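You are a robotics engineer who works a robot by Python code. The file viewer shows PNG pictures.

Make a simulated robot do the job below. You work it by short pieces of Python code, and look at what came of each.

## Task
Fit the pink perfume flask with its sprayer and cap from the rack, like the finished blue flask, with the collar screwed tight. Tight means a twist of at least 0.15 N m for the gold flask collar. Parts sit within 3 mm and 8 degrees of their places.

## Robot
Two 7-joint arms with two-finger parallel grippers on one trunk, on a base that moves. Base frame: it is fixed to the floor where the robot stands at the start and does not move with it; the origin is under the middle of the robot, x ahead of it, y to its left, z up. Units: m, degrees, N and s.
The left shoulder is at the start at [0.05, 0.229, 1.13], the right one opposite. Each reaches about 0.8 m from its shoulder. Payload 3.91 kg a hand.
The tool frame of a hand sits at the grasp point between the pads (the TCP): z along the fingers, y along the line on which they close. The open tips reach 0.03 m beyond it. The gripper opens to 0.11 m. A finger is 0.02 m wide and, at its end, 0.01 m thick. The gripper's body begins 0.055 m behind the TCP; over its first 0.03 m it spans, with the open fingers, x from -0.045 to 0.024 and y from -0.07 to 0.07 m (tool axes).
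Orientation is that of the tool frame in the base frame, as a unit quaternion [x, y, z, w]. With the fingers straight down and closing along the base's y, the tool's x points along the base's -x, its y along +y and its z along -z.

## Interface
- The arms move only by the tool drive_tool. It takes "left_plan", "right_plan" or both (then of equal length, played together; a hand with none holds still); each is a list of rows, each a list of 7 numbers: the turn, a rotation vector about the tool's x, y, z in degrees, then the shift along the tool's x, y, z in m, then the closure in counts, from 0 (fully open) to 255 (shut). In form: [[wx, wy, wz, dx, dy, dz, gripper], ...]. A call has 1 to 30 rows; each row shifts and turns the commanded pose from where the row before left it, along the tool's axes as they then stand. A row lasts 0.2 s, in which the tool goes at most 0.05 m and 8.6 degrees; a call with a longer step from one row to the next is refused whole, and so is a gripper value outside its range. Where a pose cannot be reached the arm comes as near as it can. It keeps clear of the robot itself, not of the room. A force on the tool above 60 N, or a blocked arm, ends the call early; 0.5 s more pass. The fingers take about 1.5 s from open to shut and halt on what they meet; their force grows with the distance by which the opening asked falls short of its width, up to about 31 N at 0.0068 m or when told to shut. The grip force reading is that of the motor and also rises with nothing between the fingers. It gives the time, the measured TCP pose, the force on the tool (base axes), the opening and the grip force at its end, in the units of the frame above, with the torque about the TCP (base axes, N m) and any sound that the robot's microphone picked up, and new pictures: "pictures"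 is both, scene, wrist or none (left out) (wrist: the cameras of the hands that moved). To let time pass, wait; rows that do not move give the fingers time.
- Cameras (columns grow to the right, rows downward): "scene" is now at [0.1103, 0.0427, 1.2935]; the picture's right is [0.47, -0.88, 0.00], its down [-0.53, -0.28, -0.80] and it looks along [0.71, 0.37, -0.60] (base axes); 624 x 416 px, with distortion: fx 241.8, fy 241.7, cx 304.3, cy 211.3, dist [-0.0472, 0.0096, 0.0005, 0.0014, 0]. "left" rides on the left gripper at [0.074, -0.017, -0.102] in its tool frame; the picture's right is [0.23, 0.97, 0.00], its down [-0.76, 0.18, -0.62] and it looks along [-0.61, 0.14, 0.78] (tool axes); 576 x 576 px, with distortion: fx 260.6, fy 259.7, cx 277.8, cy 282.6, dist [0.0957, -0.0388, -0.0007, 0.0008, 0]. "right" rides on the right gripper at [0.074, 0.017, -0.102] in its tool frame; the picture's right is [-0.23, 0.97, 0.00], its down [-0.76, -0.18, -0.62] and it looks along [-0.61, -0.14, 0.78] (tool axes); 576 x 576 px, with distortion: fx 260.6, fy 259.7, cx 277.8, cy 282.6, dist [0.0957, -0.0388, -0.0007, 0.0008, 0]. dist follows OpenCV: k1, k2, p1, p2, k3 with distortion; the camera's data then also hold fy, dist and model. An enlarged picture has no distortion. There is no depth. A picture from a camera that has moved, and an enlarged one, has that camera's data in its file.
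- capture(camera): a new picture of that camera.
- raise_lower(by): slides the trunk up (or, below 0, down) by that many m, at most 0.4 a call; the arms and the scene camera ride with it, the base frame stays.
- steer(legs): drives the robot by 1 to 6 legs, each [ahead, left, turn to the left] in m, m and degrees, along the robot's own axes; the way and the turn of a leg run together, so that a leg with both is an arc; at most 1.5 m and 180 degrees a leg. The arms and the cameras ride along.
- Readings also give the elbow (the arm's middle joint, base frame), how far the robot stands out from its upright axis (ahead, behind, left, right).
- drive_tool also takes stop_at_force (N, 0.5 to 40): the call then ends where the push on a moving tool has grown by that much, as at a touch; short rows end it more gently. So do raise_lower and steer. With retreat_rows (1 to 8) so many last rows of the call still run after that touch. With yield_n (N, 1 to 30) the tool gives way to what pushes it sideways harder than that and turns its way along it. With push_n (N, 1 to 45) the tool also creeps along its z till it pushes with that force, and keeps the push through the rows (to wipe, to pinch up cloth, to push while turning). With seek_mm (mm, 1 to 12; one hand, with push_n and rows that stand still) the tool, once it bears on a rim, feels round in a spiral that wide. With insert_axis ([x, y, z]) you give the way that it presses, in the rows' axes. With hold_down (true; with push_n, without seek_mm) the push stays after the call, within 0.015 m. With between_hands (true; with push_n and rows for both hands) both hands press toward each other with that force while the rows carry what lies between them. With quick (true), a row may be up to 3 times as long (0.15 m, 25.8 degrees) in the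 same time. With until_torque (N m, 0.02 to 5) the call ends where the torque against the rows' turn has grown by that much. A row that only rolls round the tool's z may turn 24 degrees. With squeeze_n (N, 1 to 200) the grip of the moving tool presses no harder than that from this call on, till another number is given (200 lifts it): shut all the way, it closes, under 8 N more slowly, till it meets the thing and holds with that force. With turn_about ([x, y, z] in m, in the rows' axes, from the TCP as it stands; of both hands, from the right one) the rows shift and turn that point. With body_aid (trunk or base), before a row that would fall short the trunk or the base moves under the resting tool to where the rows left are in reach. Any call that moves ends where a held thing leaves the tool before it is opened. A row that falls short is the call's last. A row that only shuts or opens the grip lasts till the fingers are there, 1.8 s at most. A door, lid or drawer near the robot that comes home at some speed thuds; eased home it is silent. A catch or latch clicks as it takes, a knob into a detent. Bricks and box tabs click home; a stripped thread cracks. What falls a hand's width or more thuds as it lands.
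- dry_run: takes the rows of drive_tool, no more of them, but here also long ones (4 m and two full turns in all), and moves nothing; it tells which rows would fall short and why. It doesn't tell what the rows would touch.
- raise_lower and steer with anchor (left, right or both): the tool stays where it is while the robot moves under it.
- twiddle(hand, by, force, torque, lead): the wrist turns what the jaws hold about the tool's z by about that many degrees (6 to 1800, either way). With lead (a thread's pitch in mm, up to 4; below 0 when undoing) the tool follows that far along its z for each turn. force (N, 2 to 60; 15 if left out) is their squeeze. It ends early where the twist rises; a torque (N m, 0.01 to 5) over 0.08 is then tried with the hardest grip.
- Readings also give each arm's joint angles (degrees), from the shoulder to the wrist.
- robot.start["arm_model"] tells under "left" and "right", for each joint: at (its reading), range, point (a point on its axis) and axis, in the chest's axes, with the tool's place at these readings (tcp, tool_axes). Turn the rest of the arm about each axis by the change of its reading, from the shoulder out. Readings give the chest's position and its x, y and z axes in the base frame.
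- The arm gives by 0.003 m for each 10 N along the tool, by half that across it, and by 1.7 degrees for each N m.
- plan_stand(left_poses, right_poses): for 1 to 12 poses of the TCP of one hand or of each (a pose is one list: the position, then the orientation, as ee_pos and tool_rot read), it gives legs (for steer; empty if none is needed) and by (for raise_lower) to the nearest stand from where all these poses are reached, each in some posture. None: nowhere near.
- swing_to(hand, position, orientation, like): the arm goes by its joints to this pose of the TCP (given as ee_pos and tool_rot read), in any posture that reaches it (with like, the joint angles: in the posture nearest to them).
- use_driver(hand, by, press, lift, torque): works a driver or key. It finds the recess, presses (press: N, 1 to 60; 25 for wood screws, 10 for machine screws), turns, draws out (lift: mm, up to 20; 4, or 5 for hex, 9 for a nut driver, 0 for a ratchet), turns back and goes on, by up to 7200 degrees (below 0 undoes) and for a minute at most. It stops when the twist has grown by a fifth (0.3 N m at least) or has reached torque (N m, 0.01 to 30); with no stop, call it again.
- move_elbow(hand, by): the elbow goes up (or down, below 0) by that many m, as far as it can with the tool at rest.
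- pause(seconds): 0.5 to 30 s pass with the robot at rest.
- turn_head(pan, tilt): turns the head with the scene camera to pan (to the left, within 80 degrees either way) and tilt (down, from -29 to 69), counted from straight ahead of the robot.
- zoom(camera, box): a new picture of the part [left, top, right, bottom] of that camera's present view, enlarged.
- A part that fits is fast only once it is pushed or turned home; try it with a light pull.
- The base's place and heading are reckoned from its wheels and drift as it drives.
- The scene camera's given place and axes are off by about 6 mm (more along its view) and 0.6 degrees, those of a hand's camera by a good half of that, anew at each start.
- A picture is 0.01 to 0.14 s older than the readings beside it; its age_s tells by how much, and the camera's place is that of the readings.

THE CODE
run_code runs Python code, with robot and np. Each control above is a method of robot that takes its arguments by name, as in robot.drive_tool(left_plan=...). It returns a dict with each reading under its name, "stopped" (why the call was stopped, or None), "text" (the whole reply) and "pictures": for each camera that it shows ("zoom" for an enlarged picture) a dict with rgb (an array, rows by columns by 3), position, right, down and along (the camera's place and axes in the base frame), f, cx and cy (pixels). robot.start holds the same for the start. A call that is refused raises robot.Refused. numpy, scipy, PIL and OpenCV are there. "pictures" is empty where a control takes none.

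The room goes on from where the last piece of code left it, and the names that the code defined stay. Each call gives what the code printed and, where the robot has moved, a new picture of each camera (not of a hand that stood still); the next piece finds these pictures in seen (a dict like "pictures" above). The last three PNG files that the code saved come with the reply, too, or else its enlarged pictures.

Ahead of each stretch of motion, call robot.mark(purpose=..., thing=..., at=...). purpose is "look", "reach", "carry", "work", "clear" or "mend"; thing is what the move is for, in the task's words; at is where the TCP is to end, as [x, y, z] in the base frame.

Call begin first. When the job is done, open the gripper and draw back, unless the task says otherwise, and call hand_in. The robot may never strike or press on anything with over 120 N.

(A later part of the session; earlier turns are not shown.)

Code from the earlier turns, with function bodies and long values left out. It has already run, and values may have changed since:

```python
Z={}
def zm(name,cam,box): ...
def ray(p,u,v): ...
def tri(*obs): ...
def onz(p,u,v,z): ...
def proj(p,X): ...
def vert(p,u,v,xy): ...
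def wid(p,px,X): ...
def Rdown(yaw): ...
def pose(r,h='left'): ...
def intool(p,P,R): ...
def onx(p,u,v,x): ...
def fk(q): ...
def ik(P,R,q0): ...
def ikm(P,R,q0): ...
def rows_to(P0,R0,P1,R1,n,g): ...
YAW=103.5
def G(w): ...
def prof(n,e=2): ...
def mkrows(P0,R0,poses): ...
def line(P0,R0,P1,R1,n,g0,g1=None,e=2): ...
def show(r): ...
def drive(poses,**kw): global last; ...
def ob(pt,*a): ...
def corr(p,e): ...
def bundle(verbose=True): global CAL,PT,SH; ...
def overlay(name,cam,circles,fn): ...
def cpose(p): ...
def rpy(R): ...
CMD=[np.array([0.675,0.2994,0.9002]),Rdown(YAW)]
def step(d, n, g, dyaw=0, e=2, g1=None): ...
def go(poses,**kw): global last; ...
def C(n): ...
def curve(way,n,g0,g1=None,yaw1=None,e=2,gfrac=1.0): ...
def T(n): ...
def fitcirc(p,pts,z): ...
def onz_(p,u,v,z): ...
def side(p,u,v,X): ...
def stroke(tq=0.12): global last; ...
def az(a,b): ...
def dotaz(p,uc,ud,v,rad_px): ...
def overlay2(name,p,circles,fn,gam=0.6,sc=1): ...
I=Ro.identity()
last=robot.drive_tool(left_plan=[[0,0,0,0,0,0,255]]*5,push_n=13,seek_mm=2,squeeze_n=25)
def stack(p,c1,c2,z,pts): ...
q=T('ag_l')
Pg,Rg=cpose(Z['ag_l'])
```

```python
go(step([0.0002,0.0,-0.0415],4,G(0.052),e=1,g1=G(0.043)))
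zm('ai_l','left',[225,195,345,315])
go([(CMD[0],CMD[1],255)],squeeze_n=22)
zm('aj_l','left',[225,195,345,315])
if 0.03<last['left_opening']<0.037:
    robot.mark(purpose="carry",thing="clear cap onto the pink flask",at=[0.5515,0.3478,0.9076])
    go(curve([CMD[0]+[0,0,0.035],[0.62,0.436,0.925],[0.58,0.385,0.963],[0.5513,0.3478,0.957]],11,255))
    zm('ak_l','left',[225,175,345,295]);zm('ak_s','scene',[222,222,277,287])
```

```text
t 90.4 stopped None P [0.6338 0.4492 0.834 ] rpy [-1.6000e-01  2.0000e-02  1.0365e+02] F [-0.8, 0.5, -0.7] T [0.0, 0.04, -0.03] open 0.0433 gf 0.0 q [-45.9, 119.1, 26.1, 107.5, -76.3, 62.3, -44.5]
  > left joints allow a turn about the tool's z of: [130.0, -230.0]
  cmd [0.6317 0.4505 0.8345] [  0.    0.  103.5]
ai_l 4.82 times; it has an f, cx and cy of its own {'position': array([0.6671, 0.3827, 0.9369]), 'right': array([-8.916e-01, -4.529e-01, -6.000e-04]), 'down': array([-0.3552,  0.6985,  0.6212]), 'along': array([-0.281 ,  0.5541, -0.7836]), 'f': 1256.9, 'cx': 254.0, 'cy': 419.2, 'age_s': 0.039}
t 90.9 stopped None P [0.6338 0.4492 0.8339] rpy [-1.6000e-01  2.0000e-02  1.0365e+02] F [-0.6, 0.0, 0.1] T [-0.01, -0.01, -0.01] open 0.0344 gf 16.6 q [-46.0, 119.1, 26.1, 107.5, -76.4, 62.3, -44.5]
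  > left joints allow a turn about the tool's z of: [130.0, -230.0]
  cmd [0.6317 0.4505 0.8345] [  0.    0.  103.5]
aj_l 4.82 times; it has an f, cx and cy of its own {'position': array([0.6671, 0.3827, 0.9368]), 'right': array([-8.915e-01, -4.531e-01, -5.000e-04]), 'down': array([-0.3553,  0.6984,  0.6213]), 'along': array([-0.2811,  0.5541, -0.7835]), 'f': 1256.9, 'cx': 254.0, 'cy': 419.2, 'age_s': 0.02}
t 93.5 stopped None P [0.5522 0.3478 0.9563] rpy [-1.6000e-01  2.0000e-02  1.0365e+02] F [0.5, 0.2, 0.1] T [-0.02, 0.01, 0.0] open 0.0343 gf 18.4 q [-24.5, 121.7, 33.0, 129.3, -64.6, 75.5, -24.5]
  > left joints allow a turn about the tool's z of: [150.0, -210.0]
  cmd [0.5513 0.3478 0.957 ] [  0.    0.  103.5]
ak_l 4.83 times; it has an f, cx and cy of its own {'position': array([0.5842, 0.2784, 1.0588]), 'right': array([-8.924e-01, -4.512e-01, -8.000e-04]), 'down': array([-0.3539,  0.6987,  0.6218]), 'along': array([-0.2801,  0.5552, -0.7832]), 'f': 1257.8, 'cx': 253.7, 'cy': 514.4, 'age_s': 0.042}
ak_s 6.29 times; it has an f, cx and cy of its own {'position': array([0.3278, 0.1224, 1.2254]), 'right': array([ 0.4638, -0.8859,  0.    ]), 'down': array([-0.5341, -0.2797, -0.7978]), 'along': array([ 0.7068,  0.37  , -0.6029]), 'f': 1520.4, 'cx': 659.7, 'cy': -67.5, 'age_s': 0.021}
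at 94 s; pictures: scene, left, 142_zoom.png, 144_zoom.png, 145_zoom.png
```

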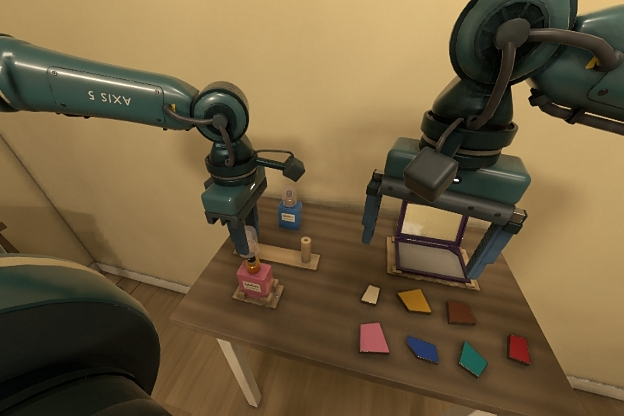

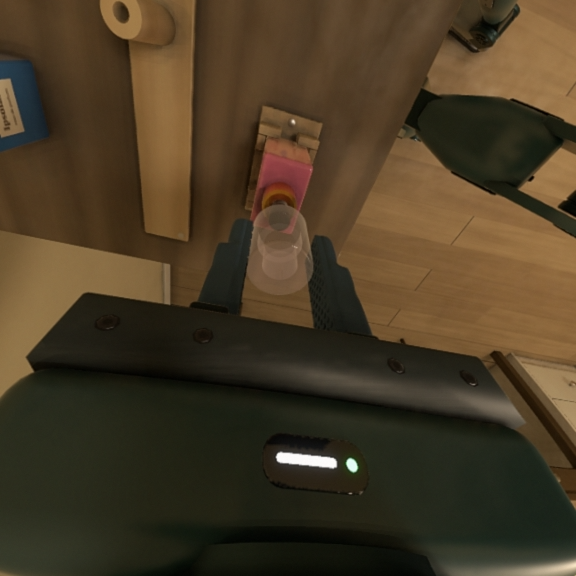

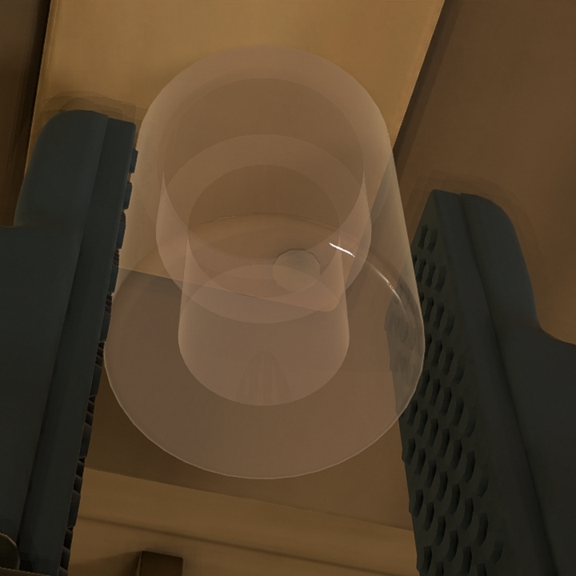

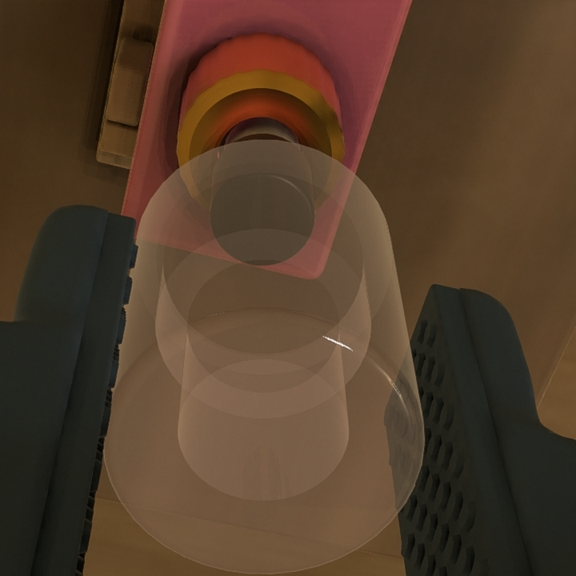

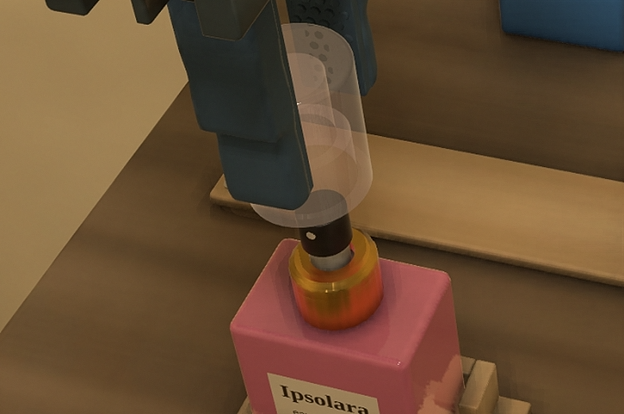

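```python
q=T('ak_l');Pk,Rk=cpose(Z['ak_l']);print(Pk.round(4),rpy(Rk))
for z in(.003,.004,.005):print('cap top',z,fitcirc(q,[(105,440),(424,445),(264,574),(150,535),(378,535)],z))
for z in(.048,.049,.05):print('cap bot',z,fitcirc(q,[(264,140),(141,218),(387,222),(190,161),(338,162)],z))
for dz in(-.001,0,.001):print(dz,'btn',fitcirc(q,[(210,218),(314,218),(262,265),(262,173)],.060+dz),'collar',fitcirc(q,[(189,160),(332,162),(260,88)],.083+dz))
s=C('ak_s');X=[.5515,.3478]
print('cap right',side(s,372,175,X)-.0173,side(s,352,50,X)-.0173,'collar',side(s,289,270,X),side(s,381,277,X),'btn',side(s,298,225,X),side(s,350,222,X))
overlay2('ak_s',s,[([.5515,.3478,.9075],I,.0173,(0,255,0)),([.5515,.3478,.897],I,.0073,(255,0,0)),([.5515,.3478,.8715],I,.01275,(0,255,255))],'ak.png')
```

```text
[0.5499 0.3466 0.9566] [-6.000e-02  6.000e-02  1.038e+02]
cap top 0.003 (array([-0.27, -0.36]), 33.6)
cap top 0.004 (array([-0.98, -0.19]), 33.91)
cap top 0.005 (array([-1.68, -0.02]), 34.22)
cap bot 0.048 (array([-1.57, -0.15]), 34.82)
cap bot 0.049 (array([-2.07, -0.03]), 35.05)
cap bot 0.05 (array([-2.58,  0.09]), 35.28)
-0.001 btn (array([-0.26, -0.62]), 14.26) collar (array([-1.03, -0.67]), 22.21)
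0 btn (array([-0.72, -0.51]), 14.35) collar (array([-1.44, -0.57]), 22.33)
0.001 btn (array([-1.18, -0.4 ]), 14.44) collar (array([-1.85, -0.48]), 22.44)
cap right -0.0019255179682380937 -0.0018179464771745472 collar -0.01283497302235646 0.013118413140030288 btn -0.0076636282553198005 0.006953398147690975
at 94 s; pictures: ak.png
```

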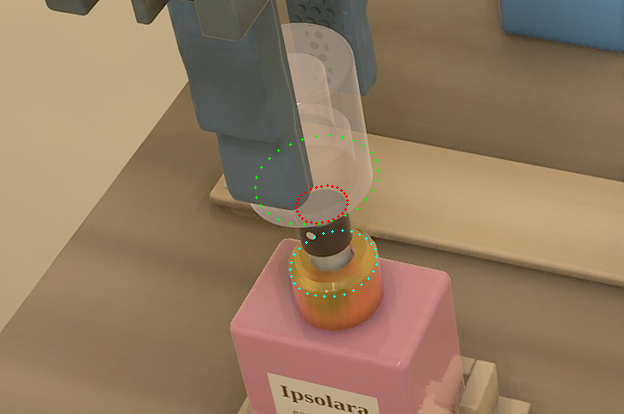

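```python
go(curve([CMD[0]+[0.0008,-0.0014,-0.010],CMD[0]+[0.0008,-0.0014,-0.028]],4,255,e=1))
zm('al_l','left',[225,175,345,295]);zm('al_s','scene',[222,222,277,287]);print(cpose(Z['al_l'])[0].round(4))
s=C('al_s');overlay2('al_s',s,[([.5515,.3478,.8795],I,.0173,(0,255,0)),([.5515,.3478,.897],I,.0073,(255,0,0)),([.5515,.3478,.8565],I,.01275,(0,255,255))],'al.png')
overlay2('al_l',T('al_l'),[([-.0017,0,.049],I,.0173,(0,255,0)),([-.0017,0,.032],I,.0073,(255,0,0)),([-.0017,0,.055],I,.011,(0,255,255))],'al2.png',gam=0.8)
```

```text
t 94.8 stopped None P [0.5528 0.3461 0.9274] rpy [-1.6000e-01  2.0000e-02  1.0365e+02] F [0.5, -0.6, -0.6] T [0.01, -0.01, 0.01] open 0.0343 gf 17.3 q [-28.2, 122.4, 31.0, 130.4, -68.6, 71.1, -23.0]
  > left joints allow a turn about the tool's z of: [150.0, -210.0]
  cmd [0.5521 0.3464 0.929 ] [  0.    0.  103.5]
al_l 4.83 times; it has an f, cx and cy of its own {'position': array([0.5876, 0.2779, 1.0302]), 'right': array([-8.926e-01, -4.508e-01, -8.000e-04]), 'down': array([-0.3531,  0.6982,  0.6228]), 'along': array([-0.2803,  0.5562, -0.7824]), 'f': 1257.8, 'cx': 253.7, 'cy': 514.4, 'age_s': 0.02}
al_s 6.29 times; it has an f, cx and cy of its own {'position': array([0.3278, 0.1224, 1.2254]), 'right': array([ 0.4638, -0.8859,  0.    ]), 'down': array([-0.5342, -0.2797, -0.7978]), 'along': array([ 0.7068,  0.37  , -0.603 ]), 'f': 1520.4, 'cx': 659.7, 'cy': -67.5, 'age_s': 0.032}
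[0.5532 0.3462 0.9281]
at 95 s; pictures: scene, left, al.png, al2.png
```

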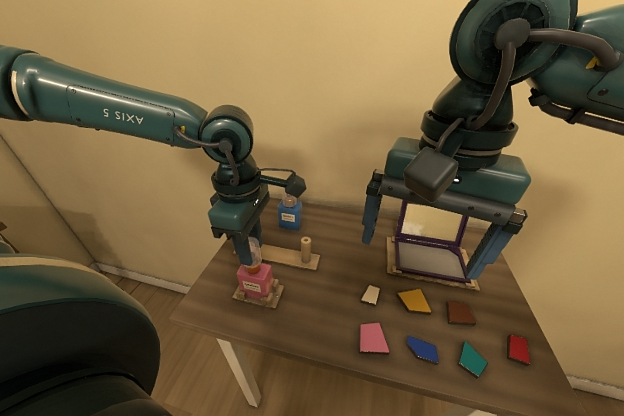

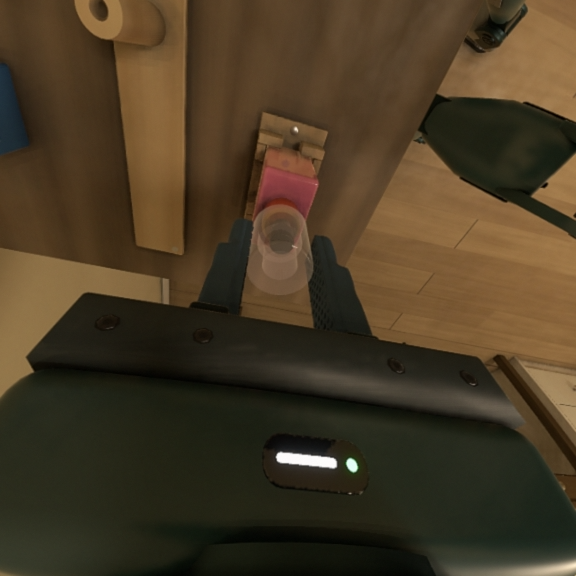

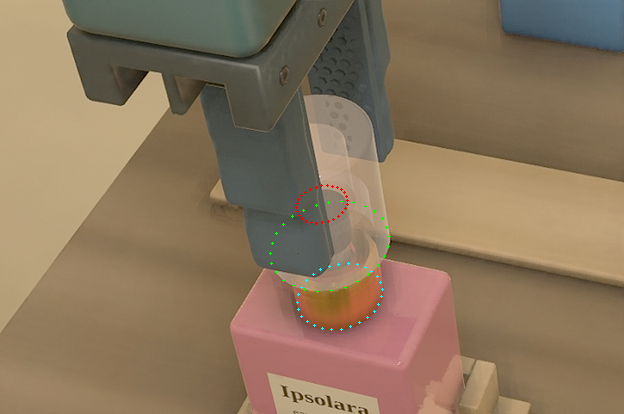

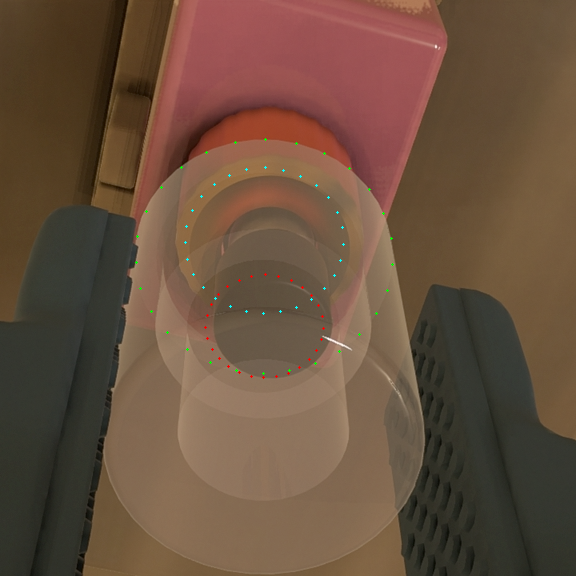

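```python
go(curve([CMD[0]+[-0.0008,-0.0003,-0.004],CMD[0]+[-0.0008,-0.0003,-0.023]],7,255,e=0),stop_at_force=5)
zm('am_l','left',[225,175,345,295]);zm('am_s','scene',[222,222,277,287]);print(cpose(Z['am_l'])[0].round(4))
```

```text
t 97.0 stopped stopped in row 7 (left hand): the force on the tool changed by as much as was asked; the commanded pose now lies on the row's line, as far along as the tool got P [0.5523 0.3454 0.9093] rpy [ -0.14   0.18 103.65] F [0.6, -1.7, 0.0] T [-0.02, -0.01, -0.02] open 0.0343 gf 18.1 q [-30.8, 122.7, 29.5, 131.2, -71.8, 67.9, -21.8]
  > left joints allow a turn about the tool's z of: [150.0, -210.0]
  > heard: snap
  > stopped in row 7 (left hand): the force on the tool changed by as much as was asked; the commanded pose now lies on the row's line, as far along as the tool got
  cmd [0.5523 0.3454 0.9093] [ -0.14   0.18 103.65]
am_l 4.83 times; it has an f, cx and cy of its own {'position': array([0.584 , 0.2776, 1.0104]), 'right': array([-0.8926, -0.4507, -0.0019]), 'down': array([-0.355 ,  0.7005,  0.6191]), 'along': array([-0.2777,  0.5533, -0.7853]), 'f': 1257.8, 'cx': 253.7, 'cy': 514.4, 'age_s': 0.017}
am_s 6.29 times; it has an f, cx and cy of its own {'position': array([0.3278, 0.1223, 1.2254]), 'right': array([ 4.638e-01, -8.859e-01, -1.000e-04]), 'down': array([-0.5342, -0.2795, -0.7978]), 'along': array([ 0.7068,  0.3701, -0.6029]), 'f': 1520.4, 'cx': 659.7, 'cy': -67.5, 'age_s': 0.029}
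[0.55   0.3455 0.9079]
at 97 s; pictures: scene, left, 152_zoom.png, 153_zoom.png
```

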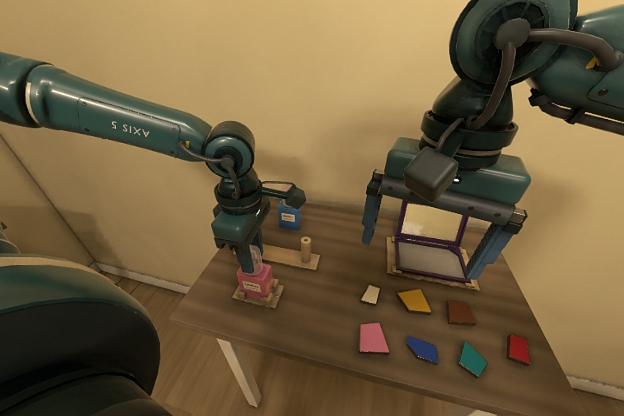

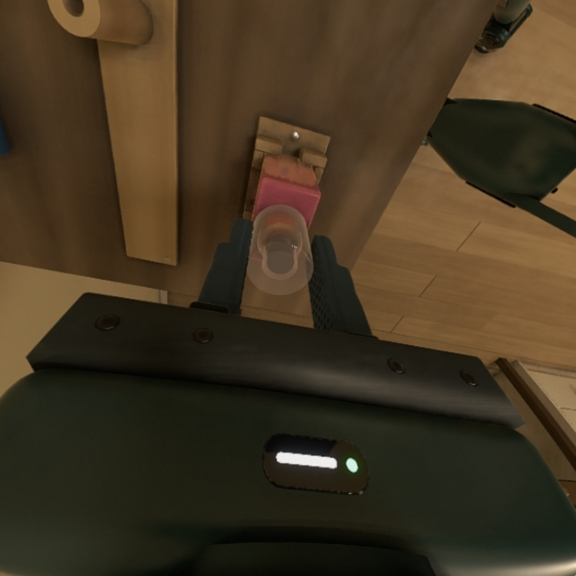

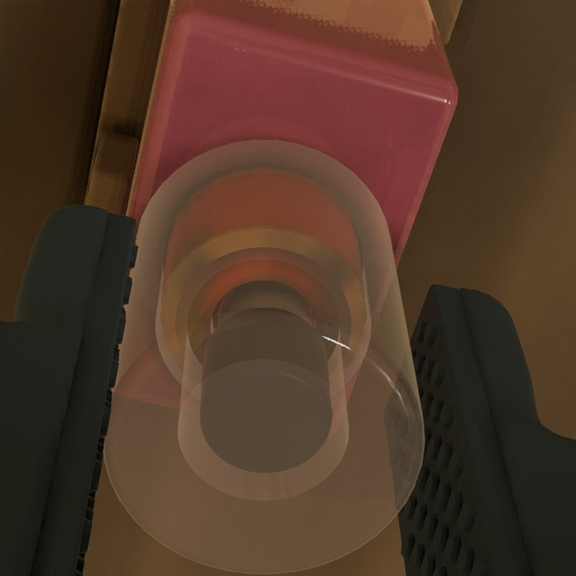

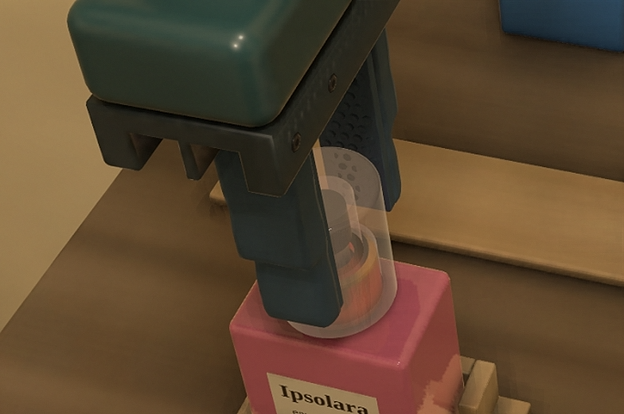

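```python
robot.mark(purpose="work",thing="clear cap, press home",at=[0.5513,0.3458,0.9076])
last=robot.drive_tool(left_plan=[[0,0,0,0,0,0,255]]*5,push_n=11);show(last)
zm('an_l','left',[225,175,345,295]);print(cpose(Z['an_l'])[0].round(4))
```

```text
t 98.2 stopped None P [0.5524 0.3455 0.9092] rpy [-5.0000e-02  2.5000e-01  1.0365e+02] F [-1.1, -1.7, 10.3] T [-0.05, 0.15, 0.02] open 0.0343 gf 18.2 q [-30.9, 122.7, 29.5, 131.0, -71.7, 67.8, -22.0]
  > left joints allow a turn about the tool's z of: [150.0, -200.0]
an_l 4.83 times; it has an f, cx and cy of its own {'position': array([0.5842, 0.2777, 1.0103]), 'right': array([-0.8928, -0.4506, -0.0011]), 'down': array([-0.3545,  0.7008,  0.6191]), 'along': array([-0.2782,  0.5531, -0.7853]), 'f': 1257.8, 'cx': 253.7, 'cy': 514.4, 'age_s': 0.029}
[0.5501 0.3456 0.9078]
at 98 s; pictures: scene, 156_zoom.png
```

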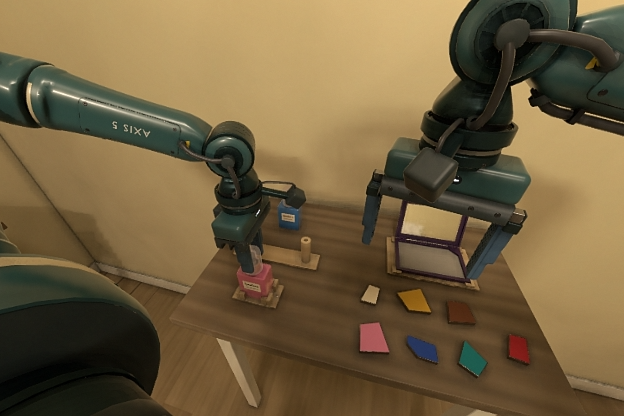

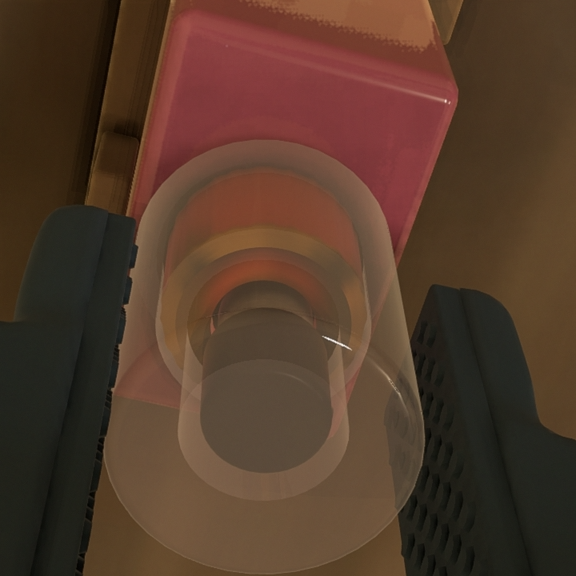

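```python
CMD[0]=np.array([0.5513,0.3458,0.9055]);CMD[1]=Rdown(YAW)
robot.mark(purpose="clear",thing="finished pink flask",at=[0.52,0.36,1.03])
P=CMD[0]+[0,0,0.0025]
go([(P,CMD[1],255),(P,CMD[1],G(0.056))])
go(curve([[0.5513,0.3458,0.95],[0.52,0.36,1.03]],7,G(0.056),G(0.085)))
zm('ao_s','scene',[230,235,280,295]);zm('ap_s','scene',[267,180,312,235]);zm('aq_l','left',[200,110,340,250])
```

```text
t 98.8 stopped None P [0.5513 0.3462 0.9066] rpy [-5.0000e-02  2.5000e-01  1.0365e+02] F [0.6, -0.5, 0.0] T [-0.01, -0.02, 0.04] open 0.0562 gf 0.0 q [-31.1, 122.8, 29.3, 131.2, -72.0, 67.6, -21.7]
  > left joints allow a turn about the tool's z of: [150.0, -210.0]
  cmd [0.5513 0.3458 0.908 ] [  0.    0.  103.5]
t 100.9 stopped None P [0.5195 0.3606 1.0279] rpy [ -0.43   0.54 103.64] F [-0.1, 0.0, -0.5] T [0.02, -0.02, 0.01] open 0.085 gf 0.2 q [-9.5, 117.1, 34.1, 128.8, -55.1, 89.1, -27.0]
  > left joints allow a turn about the tool's z of: [150.0, -220.0]
  cmd [0.52 0.36 1.03] [  0.    0.  103.5]
ao_s 6.80 times; it has an f, cx and cy of its own {'position': array([0.3278, 0.1224, 1.2254]), 'right': array([ 0.4638, -0.8859,  0.    ]), 'down': array([-0.5341, -0.2796, -0.7978]), 'along': array([ 0.7068,  0.37  , -0.6029]), 'f': 1644.6, 'cx': 650.2, 'cy': -161.4, 'age_s': 0.04}
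ap_s 7.51 times; it has an f, cx and cy of its own {'position': array([0.3278, 0.1224, 1.2254]), 'right': array([ 0.4638, -0.8859,  0.    ]), 'down': array([-0.5341, -0.2796, -0.7978]), 'along': array([ 0.7068,  0.37  , -0.6029]), 'f': 1816.4, 'cx': 423.6, 'cy': 235.6, 'age_s': 0.04}
aq_l 4.15 times; it has an f, cx and cy of its own {'position': array([0.5523, 0.2942, 1.1313]), 'right': array([-0.8931, -0.4499, -0.0038]), 'down': array([-0.3571,  0.7038,  0.6141]), 'along': array([-0.2736,  0.5498, -0.7893]), 'f': 1081.3, 'cx': 319.8, 'cy': 702.6, 'age_s': 0.027}
at 101 s; pictures: scene, left, 160_zoom.png, 161_zoom.png, 162_zoom.png
```

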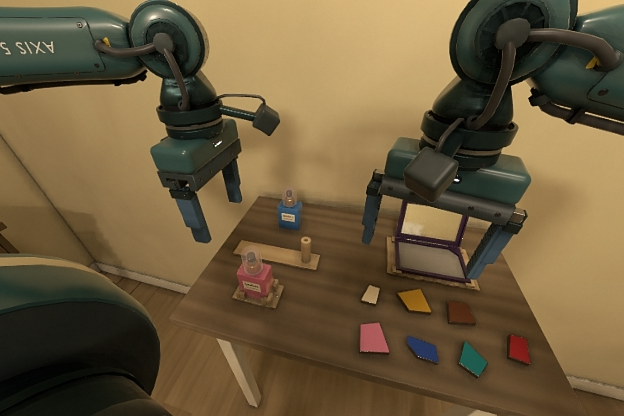

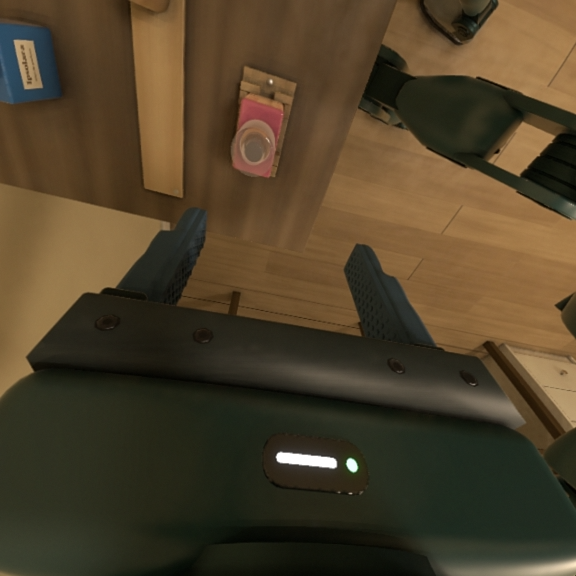

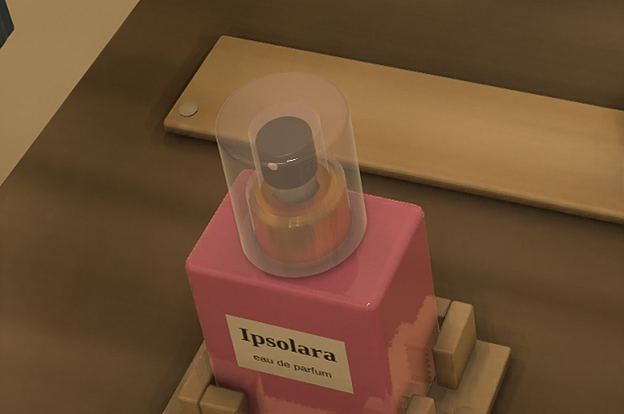

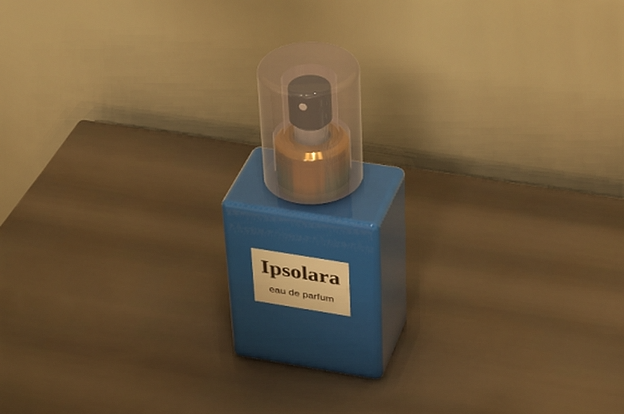

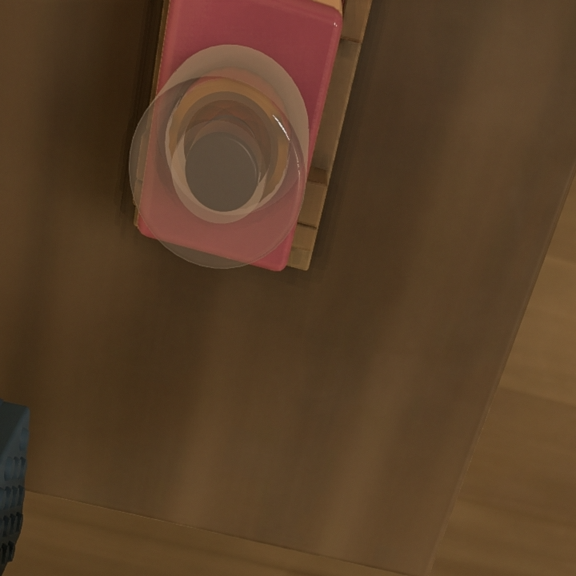

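```python
stack(C('ao_s'),(188,264),(422,208),.855,[('btn top',283,135),('cap top',283,117),('cap bottom',304,233)])
stack(C('ap_s'),(225,204),(403,168),.850,[('btn top',309,86),('cap top',308,70),('cap bottom',313,175)])
print('dot az',dotaz(C('ao_s'),288,272.5,166,29),'flask',az(onz(C('ao_s'),188,264,.855),onz(C('ao_s'),369,303,.855))-90)
overlay2('ao_s',C('ao_s'),[([.5513,.3466,.855+.0486],I,.0173,(0,255,0)),([.5513,.3466,.855+.0045],I,.0173,(0,255,255))],'ao.png',gam=.8)
```

```text
centre [0.5516 0.347  0.855 ]
  btn top 41.6 [-0.0008  0.0008]
  cap top 48.2 [-0.0002  0.0002]
  cap bottom 1.4 [-0.0005  0.0005]
centre [0.77565 0.39755 0.85   ]
  btn top 41.8 [-0.0002  0.0005]
  cap top 48.2 [-0.0003  0.0006]
  cap bottom 4.7 [-0.0003  0.0005]
dot az 13.2 flask 13.400000000000006
at 101 s; pictures: ao.png
```

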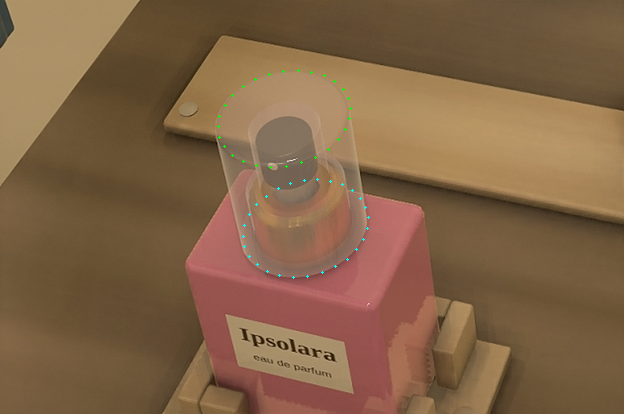

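Request:
hand_in()

```text
Handed in.
```

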